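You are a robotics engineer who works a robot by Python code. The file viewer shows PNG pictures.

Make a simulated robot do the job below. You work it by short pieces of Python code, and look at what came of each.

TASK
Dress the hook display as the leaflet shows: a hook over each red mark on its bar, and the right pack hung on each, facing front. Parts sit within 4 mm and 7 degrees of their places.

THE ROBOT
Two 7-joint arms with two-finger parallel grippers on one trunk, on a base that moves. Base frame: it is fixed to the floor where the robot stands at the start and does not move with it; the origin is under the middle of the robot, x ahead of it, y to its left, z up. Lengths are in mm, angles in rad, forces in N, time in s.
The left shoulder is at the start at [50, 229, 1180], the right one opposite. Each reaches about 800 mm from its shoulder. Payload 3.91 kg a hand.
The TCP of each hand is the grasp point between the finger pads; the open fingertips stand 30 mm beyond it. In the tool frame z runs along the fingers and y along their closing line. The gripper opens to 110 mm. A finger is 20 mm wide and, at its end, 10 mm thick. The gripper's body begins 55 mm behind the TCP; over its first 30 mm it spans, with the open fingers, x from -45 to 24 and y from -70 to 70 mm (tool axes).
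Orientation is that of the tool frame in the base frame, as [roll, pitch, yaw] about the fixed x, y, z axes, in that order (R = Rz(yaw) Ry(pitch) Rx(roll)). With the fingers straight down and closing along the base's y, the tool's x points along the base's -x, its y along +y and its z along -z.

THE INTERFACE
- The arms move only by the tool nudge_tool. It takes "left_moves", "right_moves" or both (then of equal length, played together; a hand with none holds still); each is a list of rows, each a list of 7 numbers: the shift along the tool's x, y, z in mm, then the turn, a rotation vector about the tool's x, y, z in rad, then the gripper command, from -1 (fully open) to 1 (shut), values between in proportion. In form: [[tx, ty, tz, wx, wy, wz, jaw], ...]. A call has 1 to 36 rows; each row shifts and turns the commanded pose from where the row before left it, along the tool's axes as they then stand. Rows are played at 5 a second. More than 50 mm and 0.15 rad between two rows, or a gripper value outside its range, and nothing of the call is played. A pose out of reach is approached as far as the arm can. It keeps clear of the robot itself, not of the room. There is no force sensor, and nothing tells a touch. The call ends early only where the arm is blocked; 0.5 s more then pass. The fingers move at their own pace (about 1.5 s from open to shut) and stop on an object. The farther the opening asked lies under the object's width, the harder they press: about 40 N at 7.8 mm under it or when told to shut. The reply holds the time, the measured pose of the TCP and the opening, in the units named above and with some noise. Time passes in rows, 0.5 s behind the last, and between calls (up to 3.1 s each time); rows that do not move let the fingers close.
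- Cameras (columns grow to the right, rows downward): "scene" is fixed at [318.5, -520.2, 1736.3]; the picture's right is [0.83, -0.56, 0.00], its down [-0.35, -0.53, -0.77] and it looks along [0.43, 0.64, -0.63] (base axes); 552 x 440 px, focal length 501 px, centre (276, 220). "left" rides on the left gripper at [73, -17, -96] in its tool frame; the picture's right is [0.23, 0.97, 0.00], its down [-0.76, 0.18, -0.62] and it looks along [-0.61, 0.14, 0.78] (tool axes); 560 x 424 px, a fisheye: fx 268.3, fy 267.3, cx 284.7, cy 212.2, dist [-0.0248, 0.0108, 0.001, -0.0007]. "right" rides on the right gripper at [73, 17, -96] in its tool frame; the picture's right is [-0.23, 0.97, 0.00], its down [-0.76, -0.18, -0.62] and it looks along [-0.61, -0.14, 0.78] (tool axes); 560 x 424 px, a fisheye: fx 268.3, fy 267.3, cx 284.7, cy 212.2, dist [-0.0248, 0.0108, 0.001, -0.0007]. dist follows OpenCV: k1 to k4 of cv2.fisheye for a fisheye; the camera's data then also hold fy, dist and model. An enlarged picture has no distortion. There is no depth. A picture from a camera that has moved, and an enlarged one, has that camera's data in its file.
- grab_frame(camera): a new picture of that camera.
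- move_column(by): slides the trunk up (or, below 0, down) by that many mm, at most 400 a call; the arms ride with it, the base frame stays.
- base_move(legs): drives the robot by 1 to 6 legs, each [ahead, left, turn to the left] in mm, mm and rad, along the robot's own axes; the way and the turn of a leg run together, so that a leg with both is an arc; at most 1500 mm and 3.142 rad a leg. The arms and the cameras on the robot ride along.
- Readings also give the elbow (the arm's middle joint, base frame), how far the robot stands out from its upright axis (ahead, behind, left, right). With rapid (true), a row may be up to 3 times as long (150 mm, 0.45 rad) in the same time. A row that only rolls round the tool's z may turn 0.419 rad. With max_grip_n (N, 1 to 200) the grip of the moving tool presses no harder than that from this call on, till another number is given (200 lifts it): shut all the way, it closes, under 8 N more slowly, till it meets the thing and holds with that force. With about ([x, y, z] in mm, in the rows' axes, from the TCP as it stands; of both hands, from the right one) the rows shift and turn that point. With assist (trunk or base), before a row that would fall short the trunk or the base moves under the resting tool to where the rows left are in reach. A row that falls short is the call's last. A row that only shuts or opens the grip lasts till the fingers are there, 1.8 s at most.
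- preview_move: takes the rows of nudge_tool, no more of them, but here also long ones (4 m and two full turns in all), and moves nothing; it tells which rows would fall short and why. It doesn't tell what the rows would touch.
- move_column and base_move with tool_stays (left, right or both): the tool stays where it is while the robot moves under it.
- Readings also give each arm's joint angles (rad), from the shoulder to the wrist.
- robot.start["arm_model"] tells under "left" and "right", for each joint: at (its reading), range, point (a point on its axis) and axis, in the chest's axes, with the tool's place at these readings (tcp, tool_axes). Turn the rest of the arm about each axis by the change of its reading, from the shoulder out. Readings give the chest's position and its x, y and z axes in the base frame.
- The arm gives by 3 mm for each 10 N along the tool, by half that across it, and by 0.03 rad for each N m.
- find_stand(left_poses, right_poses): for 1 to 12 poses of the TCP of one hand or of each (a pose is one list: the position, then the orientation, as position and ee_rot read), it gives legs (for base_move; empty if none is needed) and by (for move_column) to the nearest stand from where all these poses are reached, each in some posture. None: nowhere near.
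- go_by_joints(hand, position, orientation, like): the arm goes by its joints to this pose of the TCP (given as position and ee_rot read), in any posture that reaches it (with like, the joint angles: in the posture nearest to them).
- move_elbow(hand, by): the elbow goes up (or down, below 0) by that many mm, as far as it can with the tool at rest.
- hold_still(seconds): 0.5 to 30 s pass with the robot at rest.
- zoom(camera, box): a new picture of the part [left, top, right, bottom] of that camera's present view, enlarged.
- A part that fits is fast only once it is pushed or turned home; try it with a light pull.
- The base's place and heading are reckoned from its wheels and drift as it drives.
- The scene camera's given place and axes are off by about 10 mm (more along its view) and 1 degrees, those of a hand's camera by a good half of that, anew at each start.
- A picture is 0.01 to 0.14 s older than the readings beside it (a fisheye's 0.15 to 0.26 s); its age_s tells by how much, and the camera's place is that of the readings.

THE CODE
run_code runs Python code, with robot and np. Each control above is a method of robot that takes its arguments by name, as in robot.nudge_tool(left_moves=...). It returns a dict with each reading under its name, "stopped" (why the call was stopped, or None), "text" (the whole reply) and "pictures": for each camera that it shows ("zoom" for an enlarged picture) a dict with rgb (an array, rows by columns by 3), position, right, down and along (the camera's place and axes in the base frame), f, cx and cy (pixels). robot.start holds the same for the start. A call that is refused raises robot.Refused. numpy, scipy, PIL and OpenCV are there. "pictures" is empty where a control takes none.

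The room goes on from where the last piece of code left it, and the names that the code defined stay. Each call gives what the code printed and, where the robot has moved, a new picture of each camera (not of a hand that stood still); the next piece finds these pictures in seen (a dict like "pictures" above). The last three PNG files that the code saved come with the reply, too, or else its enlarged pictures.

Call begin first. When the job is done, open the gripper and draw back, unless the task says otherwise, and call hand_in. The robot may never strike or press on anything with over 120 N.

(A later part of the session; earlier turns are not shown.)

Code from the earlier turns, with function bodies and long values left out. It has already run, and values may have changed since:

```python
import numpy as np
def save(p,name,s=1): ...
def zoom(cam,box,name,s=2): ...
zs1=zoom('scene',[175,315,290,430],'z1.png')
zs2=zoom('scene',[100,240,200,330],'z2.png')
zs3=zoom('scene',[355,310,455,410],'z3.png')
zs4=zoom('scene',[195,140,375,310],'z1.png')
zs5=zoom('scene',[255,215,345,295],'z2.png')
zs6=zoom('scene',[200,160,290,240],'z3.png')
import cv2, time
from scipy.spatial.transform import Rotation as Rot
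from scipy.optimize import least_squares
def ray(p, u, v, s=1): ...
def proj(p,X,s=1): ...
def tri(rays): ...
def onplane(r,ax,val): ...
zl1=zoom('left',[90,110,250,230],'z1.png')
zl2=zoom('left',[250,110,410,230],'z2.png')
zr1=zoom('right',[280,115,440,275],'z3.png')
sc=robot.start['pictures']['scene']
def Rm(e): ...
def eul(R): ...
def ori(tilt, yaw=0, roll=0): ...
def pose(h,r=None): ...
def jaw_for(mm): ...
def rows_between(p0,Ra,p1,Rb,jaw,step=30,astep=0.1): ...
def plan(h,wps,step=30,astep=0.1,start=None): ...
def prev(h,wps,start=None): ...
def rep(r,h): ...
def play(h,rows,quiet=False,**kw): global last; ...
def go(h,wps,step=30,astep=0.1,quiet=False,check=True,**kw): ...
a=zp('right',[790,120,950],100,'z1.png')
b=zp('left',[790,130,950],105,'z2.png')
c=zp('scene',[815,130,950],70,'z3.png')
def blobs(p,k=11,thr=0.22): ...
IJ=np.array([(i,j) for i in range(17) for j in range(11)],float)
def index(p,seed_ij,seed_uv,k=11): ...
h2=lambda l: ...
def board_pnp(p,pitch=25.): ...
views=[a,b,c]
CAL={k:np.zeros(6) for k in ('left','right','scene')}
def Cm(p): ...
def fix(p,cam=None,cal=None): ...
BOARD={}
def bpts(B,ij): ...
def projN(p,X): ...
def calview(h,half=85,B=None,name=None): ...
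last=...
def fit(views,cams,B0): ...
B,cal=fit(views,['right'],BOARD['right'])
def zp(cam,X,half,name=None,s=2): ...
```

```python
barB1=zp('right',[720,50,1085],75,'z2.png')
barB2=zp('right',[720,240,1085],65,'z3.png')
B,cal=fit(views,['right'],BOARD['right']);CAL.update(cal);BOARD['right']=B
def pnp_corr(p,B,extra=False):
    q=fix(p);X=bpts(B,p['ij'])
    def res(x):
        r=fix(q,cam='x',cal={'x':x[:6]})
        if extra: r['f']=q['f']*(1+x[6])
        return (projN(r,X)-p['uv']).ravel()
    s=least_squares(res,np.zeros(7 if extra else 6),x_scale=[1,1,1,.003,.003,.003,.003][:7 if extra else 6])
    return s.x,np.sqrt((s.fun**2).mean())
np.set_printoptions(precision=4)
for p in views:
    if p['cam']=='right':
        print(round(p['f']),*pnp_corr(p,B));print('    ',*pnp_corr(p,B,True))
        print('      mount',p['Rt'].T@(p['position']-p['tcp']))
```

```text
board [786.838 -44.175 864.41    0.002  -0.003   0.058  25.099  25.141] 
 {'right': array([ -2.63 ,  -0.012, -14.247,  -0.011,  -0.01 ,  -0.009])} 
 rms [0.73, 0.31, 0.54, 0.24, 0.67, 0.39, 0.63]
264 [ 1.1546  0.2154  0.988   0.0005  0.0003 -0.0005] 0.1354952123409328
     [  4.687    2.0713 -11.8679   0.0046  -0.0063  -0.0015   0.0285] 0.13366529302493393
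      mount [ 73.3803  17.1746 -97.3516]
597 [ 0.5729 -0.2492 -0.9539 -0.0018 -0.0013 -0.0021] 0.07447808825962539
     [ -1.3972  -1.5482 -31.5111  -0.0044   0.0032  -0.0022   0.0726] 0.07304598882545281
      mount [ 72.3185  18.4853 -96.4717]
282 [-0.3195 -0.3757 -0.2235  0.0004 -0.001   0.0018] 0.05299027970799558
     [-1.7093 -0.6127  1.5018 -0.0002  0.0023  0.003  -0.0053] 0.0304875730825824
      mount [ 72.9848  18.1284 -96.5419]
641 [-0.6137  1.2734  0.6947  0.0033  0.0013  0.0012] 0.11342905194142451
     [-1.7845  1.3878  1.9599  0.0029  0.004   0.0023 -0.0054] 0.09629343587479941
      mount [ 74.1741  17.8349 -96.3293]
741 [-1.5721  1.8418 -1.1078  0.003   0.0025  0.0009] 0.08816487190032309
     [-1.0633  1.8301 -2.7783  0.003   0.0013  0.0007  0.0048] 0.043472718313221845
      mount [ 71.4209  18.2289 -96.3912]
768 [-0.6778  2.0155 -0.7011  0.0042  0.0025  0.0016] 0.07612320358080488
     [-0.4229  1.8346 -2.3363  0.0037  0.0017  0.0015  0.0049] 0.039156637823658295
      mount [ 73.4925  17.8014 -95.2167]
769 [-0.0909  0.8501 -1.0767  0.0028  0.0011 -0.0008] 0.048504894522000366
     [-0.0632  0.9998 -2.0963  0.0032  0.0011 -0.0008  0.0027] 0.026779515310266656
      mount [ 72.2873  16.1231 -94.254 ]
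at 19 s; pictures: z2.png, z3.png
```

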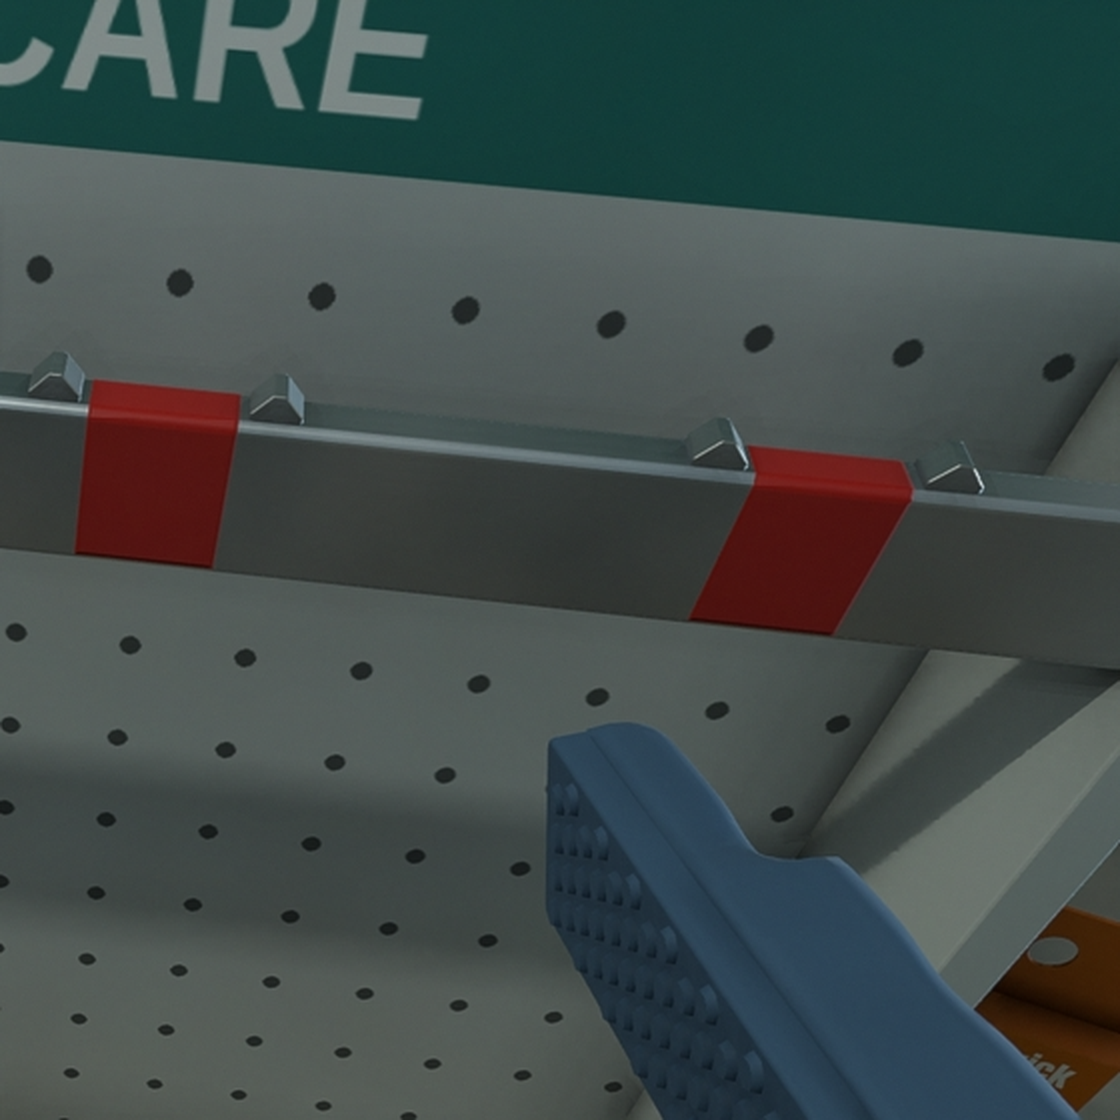

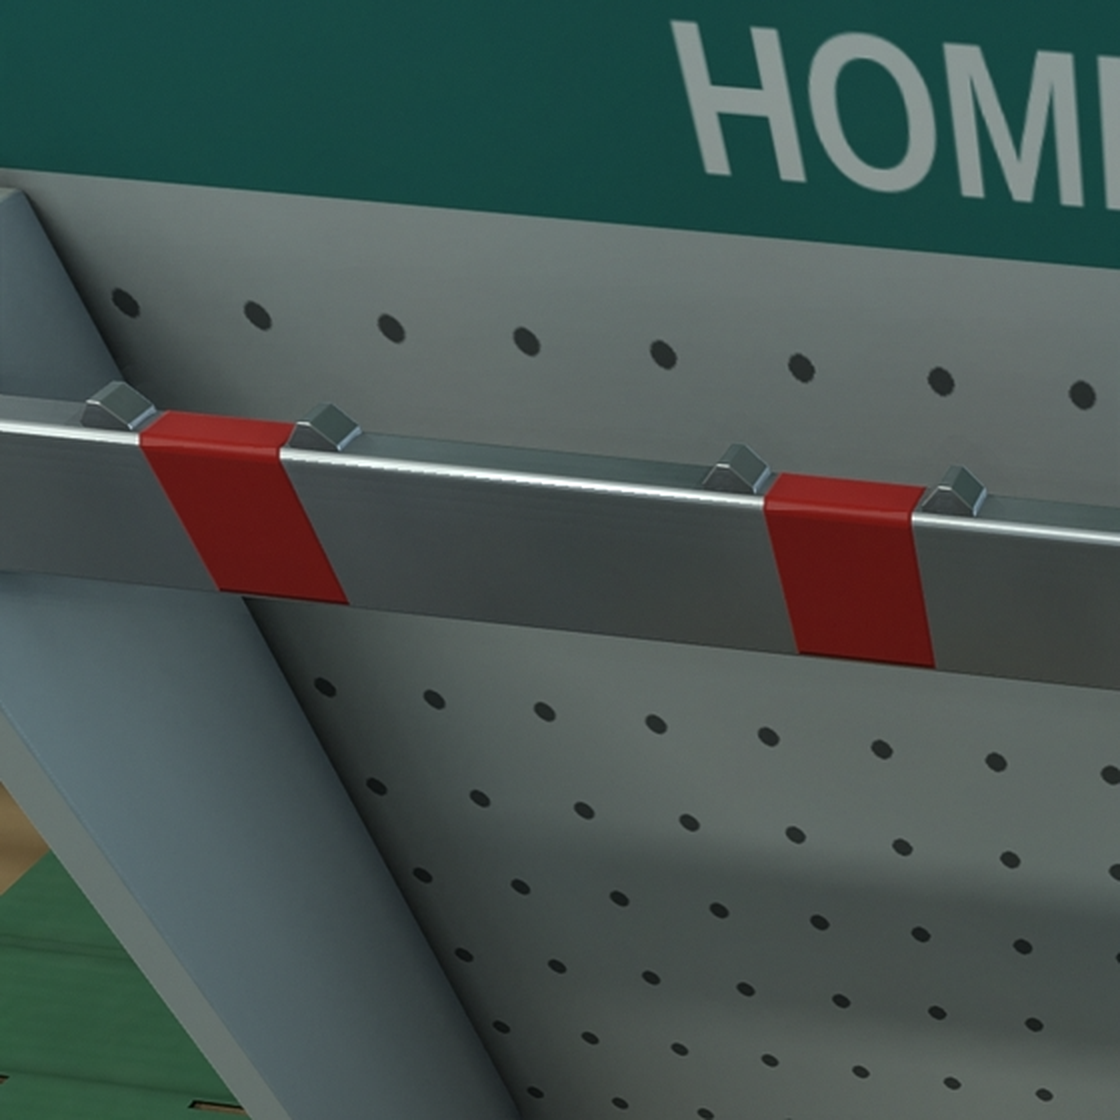

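```python
def pnp(p,pitch=(25,25),off=0.0,fs=1):
    obj=np.c_[np.zeros(len(p['ij'])),p['ij']*np.array(pitch)]
    K=np.array([[p['f']*fs,0,p['cx']-off],[0,p['f']*fs,p['cy']-off],[0,0,1.]])
    ok,rv,tv=cv2.solvePnP(obj,p['uv'],K,None)
    rv,tv=cv2.solvePnPRefineLM(obj,p['uv'],K,None,rv,tv)
    e=cv2.projectPoints(obj,rv,tv,K,None)[0][:,0]-p['uv']
    R=cv2.Rodrigues(rv)[0]
    return -R.T@tv[:,0],R.T,np.sqrt((e**2).mean())   # camera in board frame
for off in (0,0.5):
  for pitch in ((25,25),(25,25.02),(25,24.98)):
    print(off,pitch,[round(pnp(p,pitch,off)[2],3) for p in views])
def handeye(views,cams,off=0.5):
    P=[(p,*pnp(p,off=off)[:2]) for p in views if p['cam'] in cams]
    def res(x,split=False):
        Rb=Rot.from_rotvec(x[3:6]).as_matrix();out=[]
        for p,t,R in P:
            k=cams.index(p['cam']);q=fix(p,cam='x',cal={'x':x[7+6*k:13+6*k]})
            C=Cm(q);tw=x[:3]+Rb@t*x[6];Rw=Rb@R
            # compare at a point 300 mm ahead of the camera, toward the board centre
            v=R.T@(np.array([0,200,100.])-t)*x[6]*0.5
            out.append(np.r_[(q['position']+C@v-tw-Rw@v),Rot.from_matrix(C@Rw.T).as_rotvec()*400])
        return np.array(out) if split else np.concatenate(out)
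    x0=np.r_[BOARD['right'][:6],1,np.concatenate([CAL[k] for k in cams])]
    s=least_squares(res,x0,x_scale=np.r_[[1,1,1,.003,.003,.003,.003],[1,1,1,.003,.003,.003]*len(cams)])
    cov=np.linalg.inv(s.jac.T@s.jac)*(s.fun**2).sum()/max(1,len(s.fun)-len(s.x))
    print('x',s.x,'\nsd',np.sqrt(np.diag(cov)));print(res(s.x,True).round(2));return s.x
x=handeye(views,['right'])
x=handeye(views,['right'],0)
```

```text
0 (25, 25) [np.float64(0.141), np.float64(0.126), np.float64(0.157), np.float64(0.048), np.float64(0.037), np.float64(0.083), np.float64(0.038), np.float64(0.026), np.float64(0.023)]
0 (25, 25.02) [np.float64(0.138), np.float64(0.121), np.float64(0.157), np.float64(0.054), np.float64(0.034), np.float64(0.094), np.float64(0.058), np.float64(0.047), np.float64(0.032)]
0 (25, 24.98) [np.float64(0.145), np.float64(0.134), np.float64(0.157), np.float64(0.057), np.float64(0.058), np.float64(0.081), np.float64(0.036), np.float64(0.028), np.float64(0.027)]
0.5 (25, 25) [np.float64(0.142), np.float64(0.123), np.float64(0.156), np.float64(0.048), np.float64(0.028), np.float64(0.091), np.float64(0.039), np.float64(0.024), np.float64(0.022)]
0.5 (25, 25.02) [np.float64(0.139), np.float64(0.12), np.float64(0.157), np.float64(0.053), np.float64(0.042), np.float64(0.107), np.float64(0.05), np.float64(0.034), np.float64(0.024)]
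0.5 (25, 24.98) [np.float64(0.146), np.float64(0.13), np.float64(0.157), np.float64(0.058), np.float64(0.039), np.float64(0.082), np.float64(0.049), np.float64(0.041), np.float64(0.033)]
x [787.7474 -44.5654 863.4576   0.0003   0.0004   0.0591   1.0097  -3.2865   0.5267 -15.2298  -0.009   -0.01    -0.0102] 
sd [1.3456 0.4378 0.909  0.0024 0.0005 0.0011 0.0033 0.347  0.5297 1.2973 0.0006 0.0011 0.0023]
[[-1.08 -0.08  0.13  0.1  -0.11 -0.51]
 [ 0.03 -0.03  0.01  0.64  0.26 -0.02]
 [-0.01 -0.34  0.95 -0.6  -0.04  0.76]
 [-0.48  0.81 -0.24 -0.34  0.07 -0.66]
 [ 0.92 -0.34 -0.07 -0.   -0.27  0.22]
 [ 0.45 -0.05  0.34 -0.13  0.07  0.65]
 [ 0.17  0.03 -1.13  0.36 -0.14 -0.3 ]]
x [787.2673 -44.7415 863.3403   0.0005  -0.       0.0591   1.0106  -3.2054   1.2754 -15.9637  -0.0089  -0.0095  -0.0102] 
sd [1.4605 0.4763 0.9877 0.0026 0.0006 0.0012 0.0036 0.3763 0.5755 1.4102 0.0006 0.0012 0.0025]
[[-1.31 -0.36 -0.13  0.18 -0.18 -0.44]
 [ 0.24 -0.13  0.31  0.54  0.46  0.23]
 [-0.4  -0.15  0.99 -0.4  -0.33  0.44]
 [-0.26  1.01  0.05 -0.46  0.42 -0.79]
 [ 1.09 -0.32 -0.23 -0.04 -0.29  0.26]
 [ 0.48  0.04  0.15 -0.18  0.02  0.64]
 [ 0.15 -0.09 -1.14  0.34 -0.27 -0.25]]
at 19 s; pictures: none, as the robot has not moved
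```

```python
AM=robot.start['arm_model']
def fk(h,q,chest=None,full=False):
    m=AM[h];R=np.eye(3);t=np.zeros(3);pts=[];axs=[]
    for i in range(7):
        a=np.array(m['axis'][i]);a=a/np.linalg.norm(a);p=np.array(m['point'][i])
        pts.append(R@p+t);axs.append(R@a)
        Ri=cv2.Rodrigues(a*(q[i]-m['at'][i]))[0]
        t=R@(p-Ri@p)+t;R=R@Ri
    ch=np.array(last['chest position']) if chest is None else np.array(chest)
    P=R@np.array(m['tcp'])+t+ch;Q=R@np.array(m['tool_axes']).T
    return (P,Q,np.array(pts)+ch,np.array(axs)) if full else (P,Q)
for h in ('left','right'):
    P,Q=fk(h,last[h+'_joint angles']);print(P-pose(h)[0],Rot.from_matrix(Q@pose(h)[1].T).as_rotvec())
def ik(h,P,Q,q0,chest=None,it=60):
    rg=np.array(AM[h]['range']);q=np.array(q0,float);mid=rg.mean(1);hw=(rg[:,1]-rg[:,0])/2
    for k in range(it):
        p,R,pts,axs=fk(h,q,chest,True)
        e=np.r_[(np.array(P)-p)/300,cv2.Rodrigues(Q@R.T)[0][:,0]]
        J=np.vstack([np.cross(axs,p-pts).T/300,axs.T]);Ji=J.T@np.linalg.inv(J@J.T+1e-3*np.eye(6))
        g=-((q-mid)/hw)**5*(0.3 if k<it-10 else 0)
        dq=Ji@e+(np.eye(7)-Ji@J)@g;dq*=min(1,0.4/max(1e-9,np.abs(dq).max()))
        q=np.clip(q+dq,rg[:,0],rg[:,1])
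    return q,np.linalg.norm(e)*300,np.minimum(q-rg[:,0],rg[:,1]-q).min(),pts[3]
def iks(h,P,Q,chest=None,n=25,show=True):
    rg=np.array(AM[h]['range']);rs=np.random.RandomState(0);out=[]
    for i in range(n):
        q,e,m,el=ik(h,P,Q,rg[:,0]+(rg[:,1]-rg[:,0])*(0.15+0.7*rs.rand(7)),chest)
        if e<1 and not any(np.abs(q-o[0]).max()<0.5 for o in out): out.append((q,m,el))
    out.sort(key=lambda o:-o[1])
    if show:
        for q,m,el in out[:5]: print('  ',q.round(2),'margin %.2f'%m,'elbow',el.round())
        if not out: print('   none')
    return out
for nm,h,P,Q in [('hook4 pick','right',[535,-40,895],ori(55,3,180)),('hook1 pick','right',[530,90,895],ori(55,3,180)),('mark4','right',[680,0,1060],ori(55,3,180)),('mark2','right',[675,200,1060],ori(55,3,180)),
   ('hook1 pick','left',[530,90,895],ori(55,3,180)),('mark1','left',[670,300,1060],ori(55,3,180)),('mark4','left',[680,0,1060],ori(55,3,180))]:
    for ch in ([0,0,1180],[100,0,1180],[100,0,1080]):
        print(nm,h,ch);iks(h,P,Q,ch,12)
```

```text
[-0.5074 -0.138  -1.6292] [ 0.0018 -0.0009  0.0007]
[ 0.4656  1.3771 -2.097 ] [-0.0013 -0.0012  0.0018]
hook4 pick right [0, 0, 1180]
   [ 0.95  0.41 -1.42  1.78  0.06 -1.33 -1.75] margin 0.68 elbow [ 290. -335. 1013.]
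   [ 0.22 -0.14 -0.48  1.78  2.74  1.16  0.42] margin 0.12 elbow [ 135. -178.  886.]
   [ 1.45  0.34 -2.01  1.78 -2.84  1.24  1.88] margin 0.02 elbow [ 345. -317. 1135.]
hook4 pick right [100, 0, 1180]
   [ 0.65  0.43 -1.31  2.09 -0.18 -1.56 -1.85] margin 0.42 elbow [ 330. -340.  952.]
   [-0.03 -0.05 -0.64  2.09  2.61  1.25  0.5 ] margin 0.25 elbow [ 158. -202.  871.]
   [ 1.52  0.28 -2.17  2.09 -2.86  1.51  2.13] margin 0.01 elbow [ 451. -300. 1152.]
hook4 pick right [100, 0, 1080]
   [ 1.37  0.44 -1.68  2.24  0.36 -1.7  -1.43] margin 0.27 elbow [ 432. -344. 1020.]
   [ 1.74  0.35 -2.01  2.24 -2.6   1.54  2.04] margin 0.27 elbow [ 445. -317. 1122.]
   [ 0.12 -0.22 -0.62  2.24  2.61  1.55  0.28] margin 0.19 elbow [ 203. -151.  784.]
hook1 pick right [0, 0, 1180]
   [ 0.98  0.01 -1.47  1.45  0.03 -1.4  -1.71] margin 0.41 elbow [ 309. -212. 1010.]
   [ 1.48 -0.09 -2.05  1.45 -2.64  1.26  1.95] margin 0.22 elbow [ 355. -184. 1144.]
   [ 0.39 -0.3  -0.74  1.45  2.56  1.21  0.76] margin 0.11 elbow [ 176. -125.  915.]
hook1 pick right [100, 0, 1180]
   [ 0.65 -0.   -1.34  1.75 -0.29 -1.63 -1.88] margin 0.38 elbow [ 340. -209.  935.]
   [ 1.49 -0.13 -2.09  1.75 -2.64  1.54  2.14] margin 0.22 elbow [ 453. -171. 1146.]
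   [ 0.14 -0.25 -0.9   1.75  2.41  1.34  0.76] margin 0.15 elbow [ 203. -137.  888.]
hook1 pick right [100, 0, 1080]
   [ 1.79 -0.11 -1.98  1.89 -2.38  1.53  2.13] margin 0.29 elbow [ 451. -176. 1138.]
   [ 1.44 -0.01 -1.72  1.89  0.48 -1.75 -1.32] margin 0.26 elbow [ 457. -205. 1037.]
   [ 0.88 -0.05 -1.29  1.89 -0.09 -1.87 -1.91] margin 0.14 elbow [ 391. -194.  887.]
   [ 0.28 -0.36 -0.89  1.89  2.45  1.6   0.59] margin 0.04 elbow [ 240. -104.  810.]
mark4 right [0, 0, 1180]
   [ 1.53  0.16 -1.55  1.22  0.65 -1.12 -1.93] margin 0.56 elbow [ 359. -259. 1169.]
   [ 1.71  0.14 -1.84  1.22 -2.31  0.99  1.37] margin 0.54 elbow [ 357. -253. 1218.]
   [ 0.89 -0.4  -0.2   1.22  2.76  1.24  0.28] margin 0.00 elbow [ 284. -105. 1017.]
mark4 right [100, 0, 1180]
   [ 1.57  0.29 -1.6   1.69  0.61 -1.37 -1.68] margin 0.64 elbow [ 452. -300. 1178.]
   [ 1.78  0.26 -1.86  1.69 -2.39  1.23  1.64] margin 0.47 elbow [ 449. -291. 1239.]
   [ 0.64 -0.35 -0.41  1.69  2.75  1.51  0.31] margin 0.05 elbow [ 337. -116.  960.]
mark4 right [100, 0, 1080]
   [ 1.98  0.27 -1.78  1.65 -2.15  1.25  1.49] margin 0.67 elbow [ 431. -293. 1196.]
   [ 1.85  0.29 -1.62  1.65  0.89 -1.36 -1.73] margin 0.65 elbow [ 442. -297. 1161.]
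mark2 right [0, 0, 1180]
   none
mark2 right [100, 0, 1180]
   [ 1.53 -0.38 -1.56  0.95  0.59 -1.34 -1.74] margin 0.02 elbow [ 430.  -95. 1170.]
   [ 1.72 -0.4  -1.83  0.96 -2.25  1.22  1.54] margin 0.00 elbow [ 426.  -90. 1216.]
mark2 right [100, 0, 1080]
   [ 1.8  -0.4  -1.56  0.9   0.87 -1.35 -1.82] margin 0.01 elbow [ 421.  -91. 1144.]
hook1 pick left [0, 0, 1180]
   [ 0.89  0.51 -1.35  1.86  0.03 -1.38 -1.74] margin 0.62 elbow [ 270.  364. 1007.]
   [ 0.18 -0.1  -0.4   1.86  2.72  1.18  0.43] margin 0.15 elbow [122. 189. 881.]
   [ 1.44  0.46 -2.01  1.86 -2.86  1.3   1.92] margin 0.01 elbow [ 333.  349. 1135.]
hook1 pick left [100, 0, 1180]
   [ 0.53  0.52 -1.19  2.17 -0.23 -1.58 -1.87] margin 0.35 elbow [298. 366. 944.]
   [-0.08 -0.   -0.55  2.17  2.6   1.26  0.51] margin 0.26 elbow [142. 217. 870.]
hook1 pick left [100, 0, 1080]
   [ 0.08 -0.19 -0.53  2.33  2.59  1.57  0.27] margin 0.19 elbow [191. 162. 780.]
   [ 1.73  0.48 -2.02  2.33 -2.62  1.61  2.06] margin 0.19 elbow [ 432.  355. 1116.]
   [ 1.32  0.57 -1.64  2.33  0.33 -1.77 -1.43] margin 0.19 elbow [ 412.  380. 1010.]
   [ 0.76  0.48 -1.12  2.33  0.   -1.85 -1.94] margin 0.15 elbow [352. 355. 881.]
mark1 left [0, 0, 1180]
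   [ 1.54  0.88 -1.56  1.52  0.8  -0.88 -2.16] margin 0.84 elbow [ 263.  456. 1174.]
   [ 1.44  0.88 -1.41  1.52 -2.37  0.93  0.92] margin 0.49 elbow [ 262.  454. 1155.]
   [ 0.93 -0.29  0.56  1.52 -0.27 -1.32  2.65] margin 0.11 elbow [ 300.  150. 1014.]
   [ 0.99 -0.38  0.69  1.52  2.79  1.29 -0.6 ] margin 0.02 elbow [ 304.  127. 1033.]
mark1 left [100, 0, 1180]
   [ 1.43  1.13 -1.44  1.97  0.69 -1.05 -2.03] margin 0.54 elbow [ 299.  501. 1162.]
   [ 1.16  1.1  -1.11  1.97 -2.48  1.13  1.  ] margin 0.39 elbow [ 299.  496. 1125.]
   [ 0.69 -0.29  0.44  1.97 -0.17 -1.58  2.66] margin 0.11 elbow [354. 149. 960.]
mark1 left [100, 0, 1080]
   [ 1.57  1.09 -1.28  1.93 -2.22  1.23  0.93] margin 0.58 elbow [ 310.  495. 1086.]
   [ 1.73  1.11 -1.47  1.93  0.96 -1.17 -2.16] margin 0.58 elbow [ 304.  497. 1106.]
   [ 0.99 -0.32  0.47  1.93 -0.35 -1.77  2.6 ] margin 0.08 elbow [408. 140. 933.]
   [ 1.04 -0.4   0.56  1.93  2.72  1.74 -0.63] margin 0.00 elbow [408. 118. 948.]
mark4 left [0, 0, 1180]
   [ 1.52  0.11 -1.53  1.17  0.61 -1.21 -1.86] margin 0.51 elbow [ 360.  243. 1166.]
   [ 1.73  0.09 -1.87  1.17 -2.29  1.07  1.46] margin 0.49 elbow [ 358.  236. 1222.]
   [ 0.92 -0.39 -0.25  1.17  2.69  1.27  0.43] margin 0.01 elbow [ 288.  105. 1023.]
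mark4 left [100, 0, 1180]
   [ 1.59  0.24 -1.63  1.65  0.62 -1.45 -1.59] margin 0.56 elbow [ 456.  284. 1185.]
   [ 1.82  0.2  -1.9   1.65 -2.34  1.29  1.73] margin 0.52 elbow [ 450.  272. 1249.]
   [ 0.66 -0.35 -0.45  1.65  2.67  1.54  0.43] margin 0.05 elbow [342. 115. 964.]
mark4 left [100, 0, 1080]
   [ 2.    0.21 -1.81  1.61 -2.12  1.32  1.57] margin 0.61 elbow [ 431.  275. 1205.]
   [ 1.88  0.23 -1.66  1.61  0.91 -1.43 -1.64] margin 0.58 elbow [ 443.  281. 1170.]
at 19 s; pictures: none, as the robot has not moved
```

```python
def trygo(h,P,Q,**kw):
    try:
        go(h,[(P,Q)],**kw);return True
    except RuntimeError as e:
        if 'reach' in str(e): return False
        raise
_calview=calview
def calv(h,half=85,name=None):
    global last
    last=robot.hold_still(seconds=0.5)
    views.append(calview(h,half,BOARD[h],name))
if trygo('right',[480,-60,1200],ori(65,35,150)): calv('right',70)
if trygo('right',[400,-200,1220],ori(45,25,60)): calv('right',60)
if trygo('right',[380,-260,1220],ori(45,25,0)): calv('right',60,'z1.png')
x=handeye(views,['right'])
```

```text
right t 21.1 pos [ 480.1  -57.3 1199.2] z [ 0.7461  0.5164 -0.4203] y [ 0.6657 -0.5925  0.4537] open 110.0 stopped None 
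  q [2.456, 0.703, -2.194, 2.196, -2.274, 0.55, 0.955] elbow [210.5, -418.7, 1362.9] chest [-0.5, -0.1, 1178.3]
  err [ 0.1  2.7 -0.8] [ 0.0014 -0.0021 -0.0054]
  view right n 132 res 0.06 shift [ 0.2432 -0.5671] pitch 40.3
right t 25.2 pos [ 398.6 -198.9 1220.4] z [ 0.6446  0.2956 -0.7051] y [0.3418 0.7134 0.6117] open 110.0 stopped None 
  q [2.609, 1.176, -2.0, 2.293, -1.435, 1.119, -1.367] elbow [127.3, -504.2, 1292.1] chest [-0.5, -0.1, 1178.3]
  err [-1.4  1.1  0.4] [-0.0032 -0.0047 -0.0014]
  view right n 128 res 0.03 shift [ 0.16   -1.6771] pitch 43.7
right t 28.3 pos [ 381.4 -261.5 1219.4] z [ 0.6332  0.306  -0.7109] y [-0.4321  0.9018  0.0033] open 110.0 stopped None 
  q [2.58, 1.421, -1.908, 2.29, -1.37, 1.265, -2.644] elbow [88.5, -533.8, 1229.4] chest [-0.4, -0.1, 1178.3]
  err [ 1.4 -1.5 -0.6] [0.0006 0.0063 0.0105]
  view right n 142 res 0.07 shift [-0.7922  0.1027] pitch 30.0
x [786.1093 -44.0754 865.4419   0.0007   0.0004   0.0589   0.9998  -2.6183   0.4537 -12.9683  -0.009   -0.0102  -0.0098] 
sd [0.7676 0.3292 0.5198 0.0015 0.0005 0.0008 0.0017 0.2918 0.4309 0.9701 0.0005 0.0008 0.0015]
[[-1.73 -0.64  0.9   0.1  -0.17 -0.49]
 [-0.34  0.28  0.26  0.66  0.23  0.02]
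 [ 0.3  -0.11  0.9  -0.62 -0.12  0.76]
 [-0.48 -0.03  0.19 -0.34  0.02 -0.64]
 [ 0.72 -0.63 -0.36  0.01 -0.24  0.27]
 [ 0.67  0.04 -0.16 -0.11  0.08  0.71]
 [ 0.41  0.48 -1.25  0.36 -0.12 -0.29]
 [-0.21  0.14  0.97 -0.23  0.16 -0.48]
 [ 0.24  0.82 -0.69  0.01  0.2   0.35]
 [ 0.43 -0.35 -0.76  0.09 -0.16 -0.15]]
at 29 s; pictures: scene, right, z1.png
```

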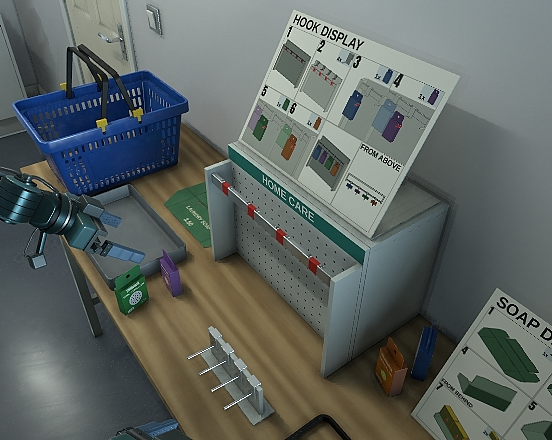

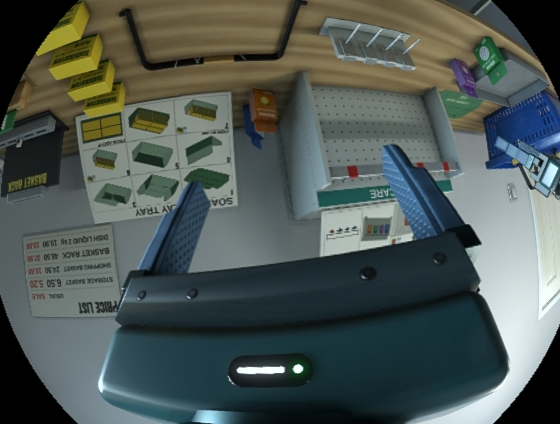

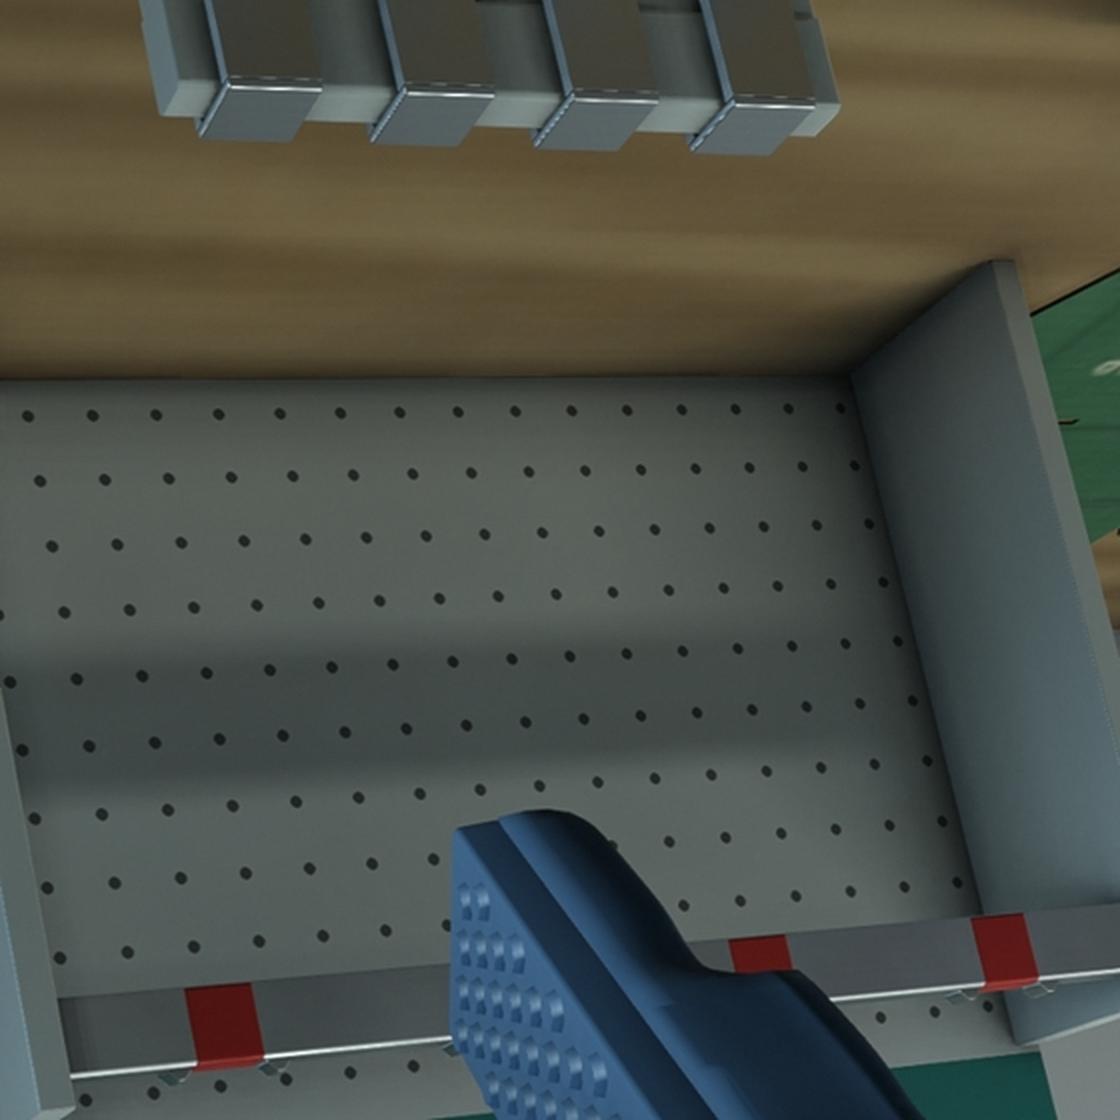

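```python
CAL['right']=x[7:13].copy();BD=np.r_[x[:3],0,0,x[5],25,25]
def fix(p,cam=None,cal=None):
    cam=cam or p['cam'];x=(cal or CAL)[cam];C=Cm(p);q=dict(p)
    q['position']=np.array(p['position'])+C@x[:3];C2=C@Rot.from_rotvec(x[3:]).as_matrix()
    q['right'],q['down'],q['along']=C2.T
    if not q.get('shifted'): q['cx']=p['cx']-0.5;q['cy']=p['cy']-0.5;q['shifted']=True
    return q
def cal_from(p):
    t,R,_=pnp(p,off=0.5);Rb=Rot.from_rotvec(BD[3:6]).as_matrix();C=Cm(p)
    return np.r_[C.T@(BD[:3]+Rb@t-p['position']),Rot.from_matrix(C.T@Rb@R).as_rotvec()]
CAL['left']=cal_from(views[1]);CAL['scene']=cal_from(views[2]);print(CAL)
for k in BOARD: BOARD[k]=BD
rkR=zp('right',[555,25,900],55,'z1.png')
boR=zp('right',[860,-150,910],40,'z2.png')
for p in (zs1,zs2,zs3,zs4,zs5,zs6): p['cam']='scene'
zl1['cam']=zl2['cam']='left';zr1['cam']='right'
# better scene calibration from a larger zoom
p=zp('scene',[775,155,980],85);p['cam']='scene'
P=projN(fix(p),bpts(BD,IJ));print(index(p,IJ,P,9));views.append(p);print(cal_from(p))
```

```text
{'left': array([ 3.4736,  4.9603, -4.0133,  0.0221,  0.0093, -0.0008]), 'right': array([ -2.6183,   0.4537, -12.9683,  -0.009 ,  -0.0102,  -0.0098]), 'scene': array([-16.2983, -11.7291,  -6.199 ,   0.0093,  -0.004 ,  -0.0152])}
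(np.int64(140), np.float64(0.15820320079978867))
[-16.3928 -11.9806  -6.1184   0.009   -0.0039  -0.015 ]
at 29 s; pictures: z1.png, z2.png
```

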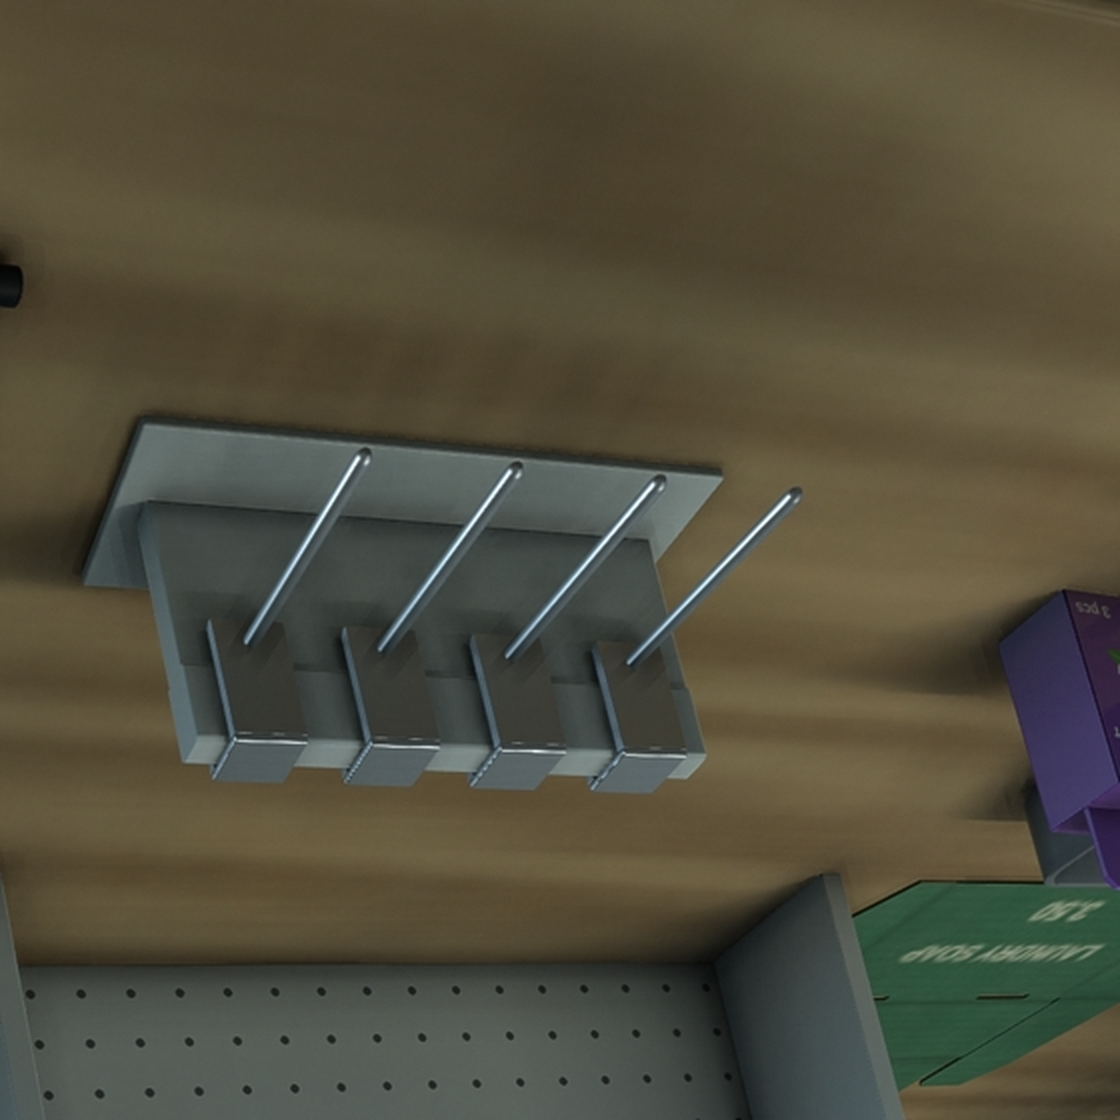

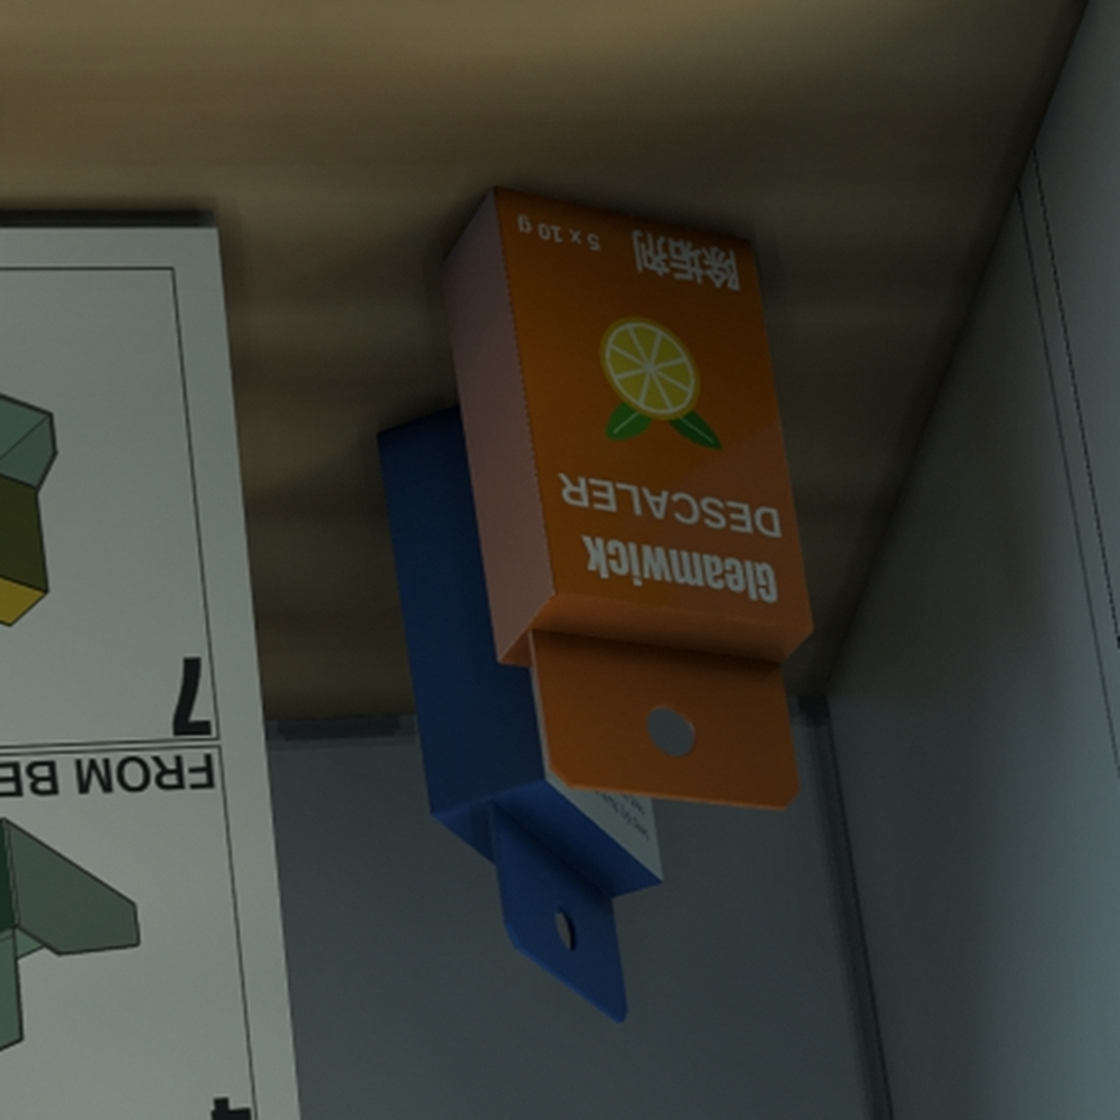

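```python
CAL['scene']=cal_from(views[-1])
for P,Q in [([520,180,1080],ori(55,-10,0)),([520,260,1090],ori(50,-20,-35)),([500,120,1120],ori(60,-20,-90)),([430,260,1250],ori(35,-15,-20))]:
    if trygo('left',P,Q): calv('left',80)
x=handeye(views,['right','left'])
iks('left',[450,230,1200],ori(70,-10,180))
```

```text
left t 30.0 pos [ 518.2  180.4 1080.4] z [ 0.8037 -0.1431 -0.5776] y [0.1767 0.9843 0.0021] open 110.0 stopped None 
  q [-0.829, 2.358, 0.731, 2.18, 0.71, -0.792, 1.667] elbow [225.3, 438.2, 1324.3] chest [-0.6, -0.1, 1178.3]
  err [-1.8  0.4  0.4] [ 0.0029  0.0045 -0.0031]
  view left n 100 res 0.03 shift [ 4.0914 -8.6031] pitch 50.5
left t 32.1 pos [ 521.3  259.5 1089.2] z [ 0.7235 -0.2587 -0.64  ] y [-0.0684  0.8957 -0.4394] open 110.0 stopped None 
  q [-0.679, 2.072, 0.607, 2.079, 1.187, -0.543, 1.484] elbow [161.8, 495.9, 1293.6] chest [-0.4, -0.1, 1178.3]
  err [ 1.3 -0.5 -0.8] [ 0.0003 -0.004   0.0043]
  view left n 109 res 0.03 shift [ 2.0843 -4.6022] pitch 47.0
left t 34.9 pos [ 498.8  117.8 1119.1] z [ 0.8096 -0.2964 -0.5066] y [-0.4769  0.1709 -0.8622] open 110.0 stopped None 
  q [-1.089, 2.285, 1.161, 2.236, 0.731, -0.922, 3.011] elbow [246.9, 450.4, 1274.7] chest [-0.7, -0.5, 1180.8]
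  err [-1.2 -2.2 -0.9] [-0.0002  0.0082 -0.0001]
  view left n 103 res 0.03 shift [ 4.9701 -6.9599] pitch 49.4
left t 38.4 pos [ 429.6  261.6 1250.8] z [ 0.5567 -0.1503 -0.817 ] y [-0.0271  0.9797 -0.1987] open 110.0 stopped None 
  q [-0.494, 2.028, 1.107, 2.011, 1.848, -1.346, 0.955] elbow [129.6, 497.8, 1309.2] chest [0.1, 0.3, 1179.4]
  err [-0.4  1.6  0.8] [-0.0025 -0.0032  0.0004]
  view left n 151 res 0.05 shift [ 2.4379 -9.0573] pitch 34.3
x [785.9932 -44.1454 865.8519   0.0006   0.0001   0.0585   0.9974  -2.4465   0.1894 -12.09    -0.0092  -0.0101  -0.0098   2.228    2.7787  -0.5037
   0.0128   0.007   -0.0041] 
sd [1.0558 0.4464 0.6859 0.0018 0.0007 0.0011 0.0021 0.4183 0.6179 1.3881 0.0008 0.0011 0.0019 0.6802 0.823  1.4542 0.0012 0.0013 0.0022]
[[-1.8  -0.67  0.97  0.14 -0.1  -0.35]
 [ 3.26 -0.6   0.1  -1.01 -4.04  0.02]
 [-0.34  0.55  0.27  0.71  0.31  0.17]
 [ 0.43  0.04  0.77 -0.6  -0.05  0.88]
 [-0.34 -0.11  0.3  -0.31  0.13 -0.55]
 [ 0.84 -0.55 -0.33  0.04 -0.06  0.4 ]
 [ 0.88  0.15 -0.18 -0.07  0.26  0.84]
 [ 0.6   0.74 -1.28  0.38  0.06 -0.17]
 [-0.23  0.18  1.05 -0.23  0.31 -0.36]
 [ 0.09  0.54 -0.44  0.04  0.29  0.46]
 [ 0.14 -0.54 -0.51  0.15 -0.08 -0.01]
 [-0.76  0.17 -1.05  1.07  1.01  0.78]
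 [-0.8   0.59  1.1   0.14  0.29 -0.72]
 [-1.24 -0.05 -0.23 -0.43  0.12 -0.63]
 [-0.73 -0.45 -0.56 -0.02  1.41 -0.61]]
   [-0.39  1.94  0.68  2.46 -2.36  0.89  1.42] margin 0.05 elbow [ 112.  513. 1289.]
   [ 1.23  1.24 -0.81  2.46 -2.33  1.25  1.03] margin 0.05 elbow [ 163.  518. 1155.]
   [-0.21  2.06  0.46  2.46  0.73 -0.8  -1.58] margin 0.05 elbow [ 100.  498. 1326.]
   [ 1.65  1.31 -1.27  2.46  0.82 -1.15 -2.  ] margin 0.05 elbow [ 147.  524. 1193.]
at 39 s; pictures: scene, left, 106_zoom.png, 111_zoom.png, 116_zoom.png
```

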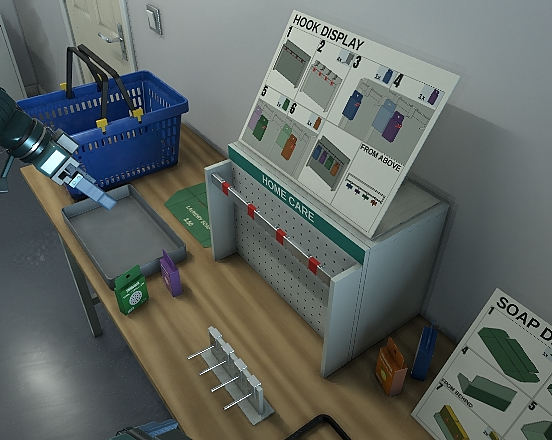

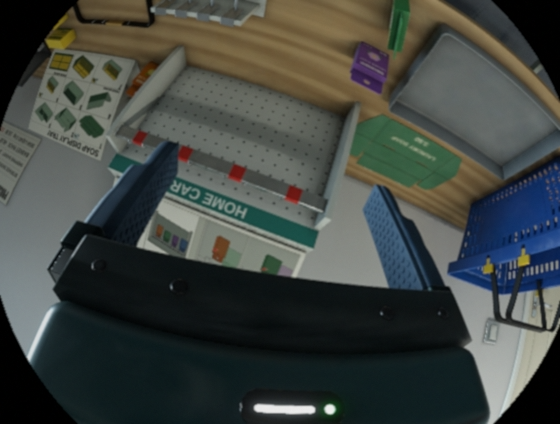

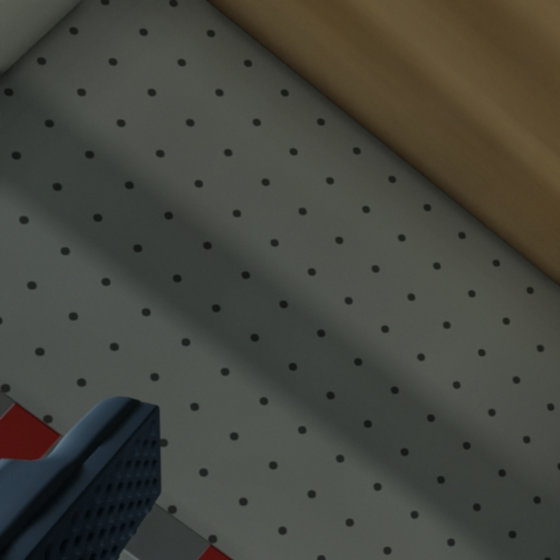

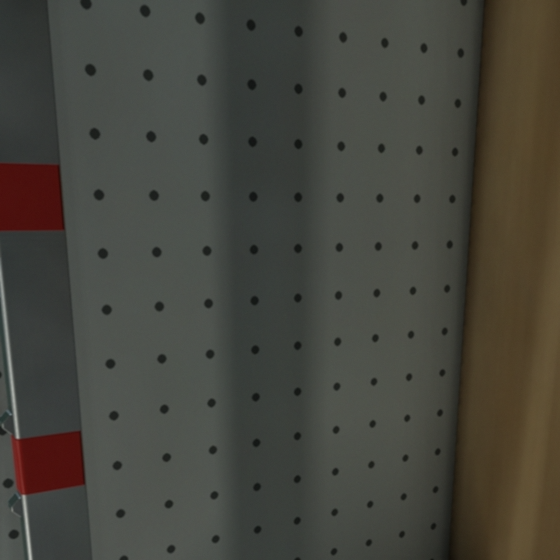

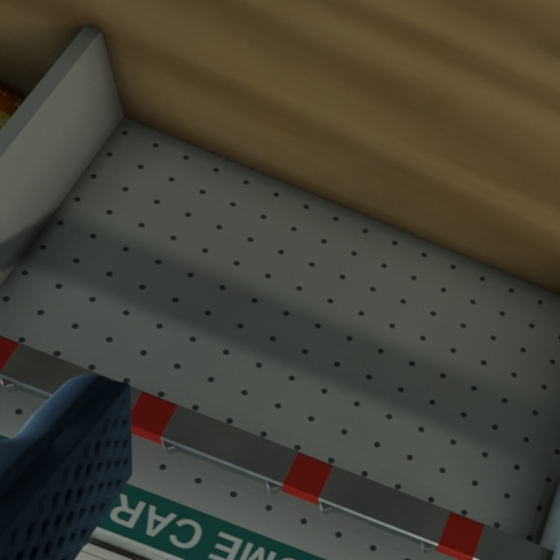

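```python
views=views[2:]
x=handeye(views,['right','left']);CAL['left']=x[13:19].copy()
def gj(h,P,Q,like=None):
    global last
    kw={} if like is None else {'like':[float(v) for v in like]}
    r=robot.go_by_joints(hand=h,position=[float(v) for v in P],orientation=[float(v) for v in eul(Q)],**kw);last=r;rep(r,h);return r
o=iks('left',[480,220,1200],ori(55,-10,180))
r=gj('left',[480,220,1200],ori(55,-10,180),[1.7,1.1,-1.4,2.2,0.7,-1.2,-2.0]);print(r['text'][:300])
```

```text
x [786.1173 -44.015  865.6149   0.0001   0.0003   0.0594   0.9982  -2.6474   0.3801 -12.4625  -0.0091  -0.0099  -0.0104   2.2511   2.3094  -0.1904
   0.0102   0.0073  -0.0057] 
sd [0.6242 0.2741 0.4093 0.0011 0.0004 0.0007 0.0013 0.2523 0.3752 0.8328 0.0005 0.0006 0.0011 0.4185 0.5064 0.8748 0.0008 0.0008 0.0013]
[[-0.47  0.29  0.43  0.64  0.24 -0.09]
 [ 0.23 -0.13  0.98 -0.62 -0.03  0.69]
 [-0.58 -0.17  0.28 -0.37  0.1  -0.77]
 [ 0.63 -0.55 -0.21 -0.02 -0.21  0.13]
 [ 0.68  0.15 -0.02 -0.14  0.15  0.56]
 [ 0.4   0.65 -1.08  0.35 -0.08 -0.38]
 [-0.46  0.1   1.17 -0.2   0.13 -0.53]
 [-0.15  0.49 -0.48  0.03  0.23  0.3 ]
 [ 0.02 -0.66 -0.5   0.1  -0.19 -0.22]
 [ 0.04 -0.07 -0.87  0.56 -0.02  0.72]
 [ 0.06  0.43  1.22 -0.07 -0.62 -0.27]
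 [-0.69  0.06 -0.41 -0.23 -0.01  0.25]
 [ 0.3  -0.59 -0.51 -0.18  0.38 -0.3 ]]
   [-0.4   2.17  0.72  2.22 -1.87  0.83  1.18] margin 0.29 elbow [ 137.  478. 1344.]
   [-0.39  2.18  0.7   2.22  1.28 -0.82 -1.96] margin 0.29 elbow [ 135.  476. 1349.]
   [ 1.86  1.14 -1.4   2.23 -1.99  1.27  0.99] margin 0.29 elbow [ 192.  502. 1225.]
   [ 1.87  1.14 -1.41  2.23  1.15 -1.27 -2.15] margin 0.29 elbow [ 191.  502. 1226.]
left t 44.4 pos [ 481.   220.9 1199.5] z [ 0.808  -0.145  -0.5711] y [-0.1749 -0.9846  0.0026] open 110.0 stopped None 
  q [2.075, 1.147, -1.655, 2.231, 1.169, -1.173, -2.105] elbow [177.6, 505.8, 1250.3] chest [0.3, 0.1, 1182.6]
time_s: 44.4
left_position: [481.0, 220.9, 1199.5]
left_ee_rot: [3.137, -0.963, -0.172]
left_opening: 110.0
left_joint angles: [2.075, 1.147, -1.655, 2.231, 1.169, -1.173, -2.105]
left_elbow: [177.6, 505.8, 1250.3]
right_position: [381.3, -261.3, 1219.2]
right_ee_rot: [3.136, 0.784, -2.703]
right_op
at 44 s; pictures: scene, left
```

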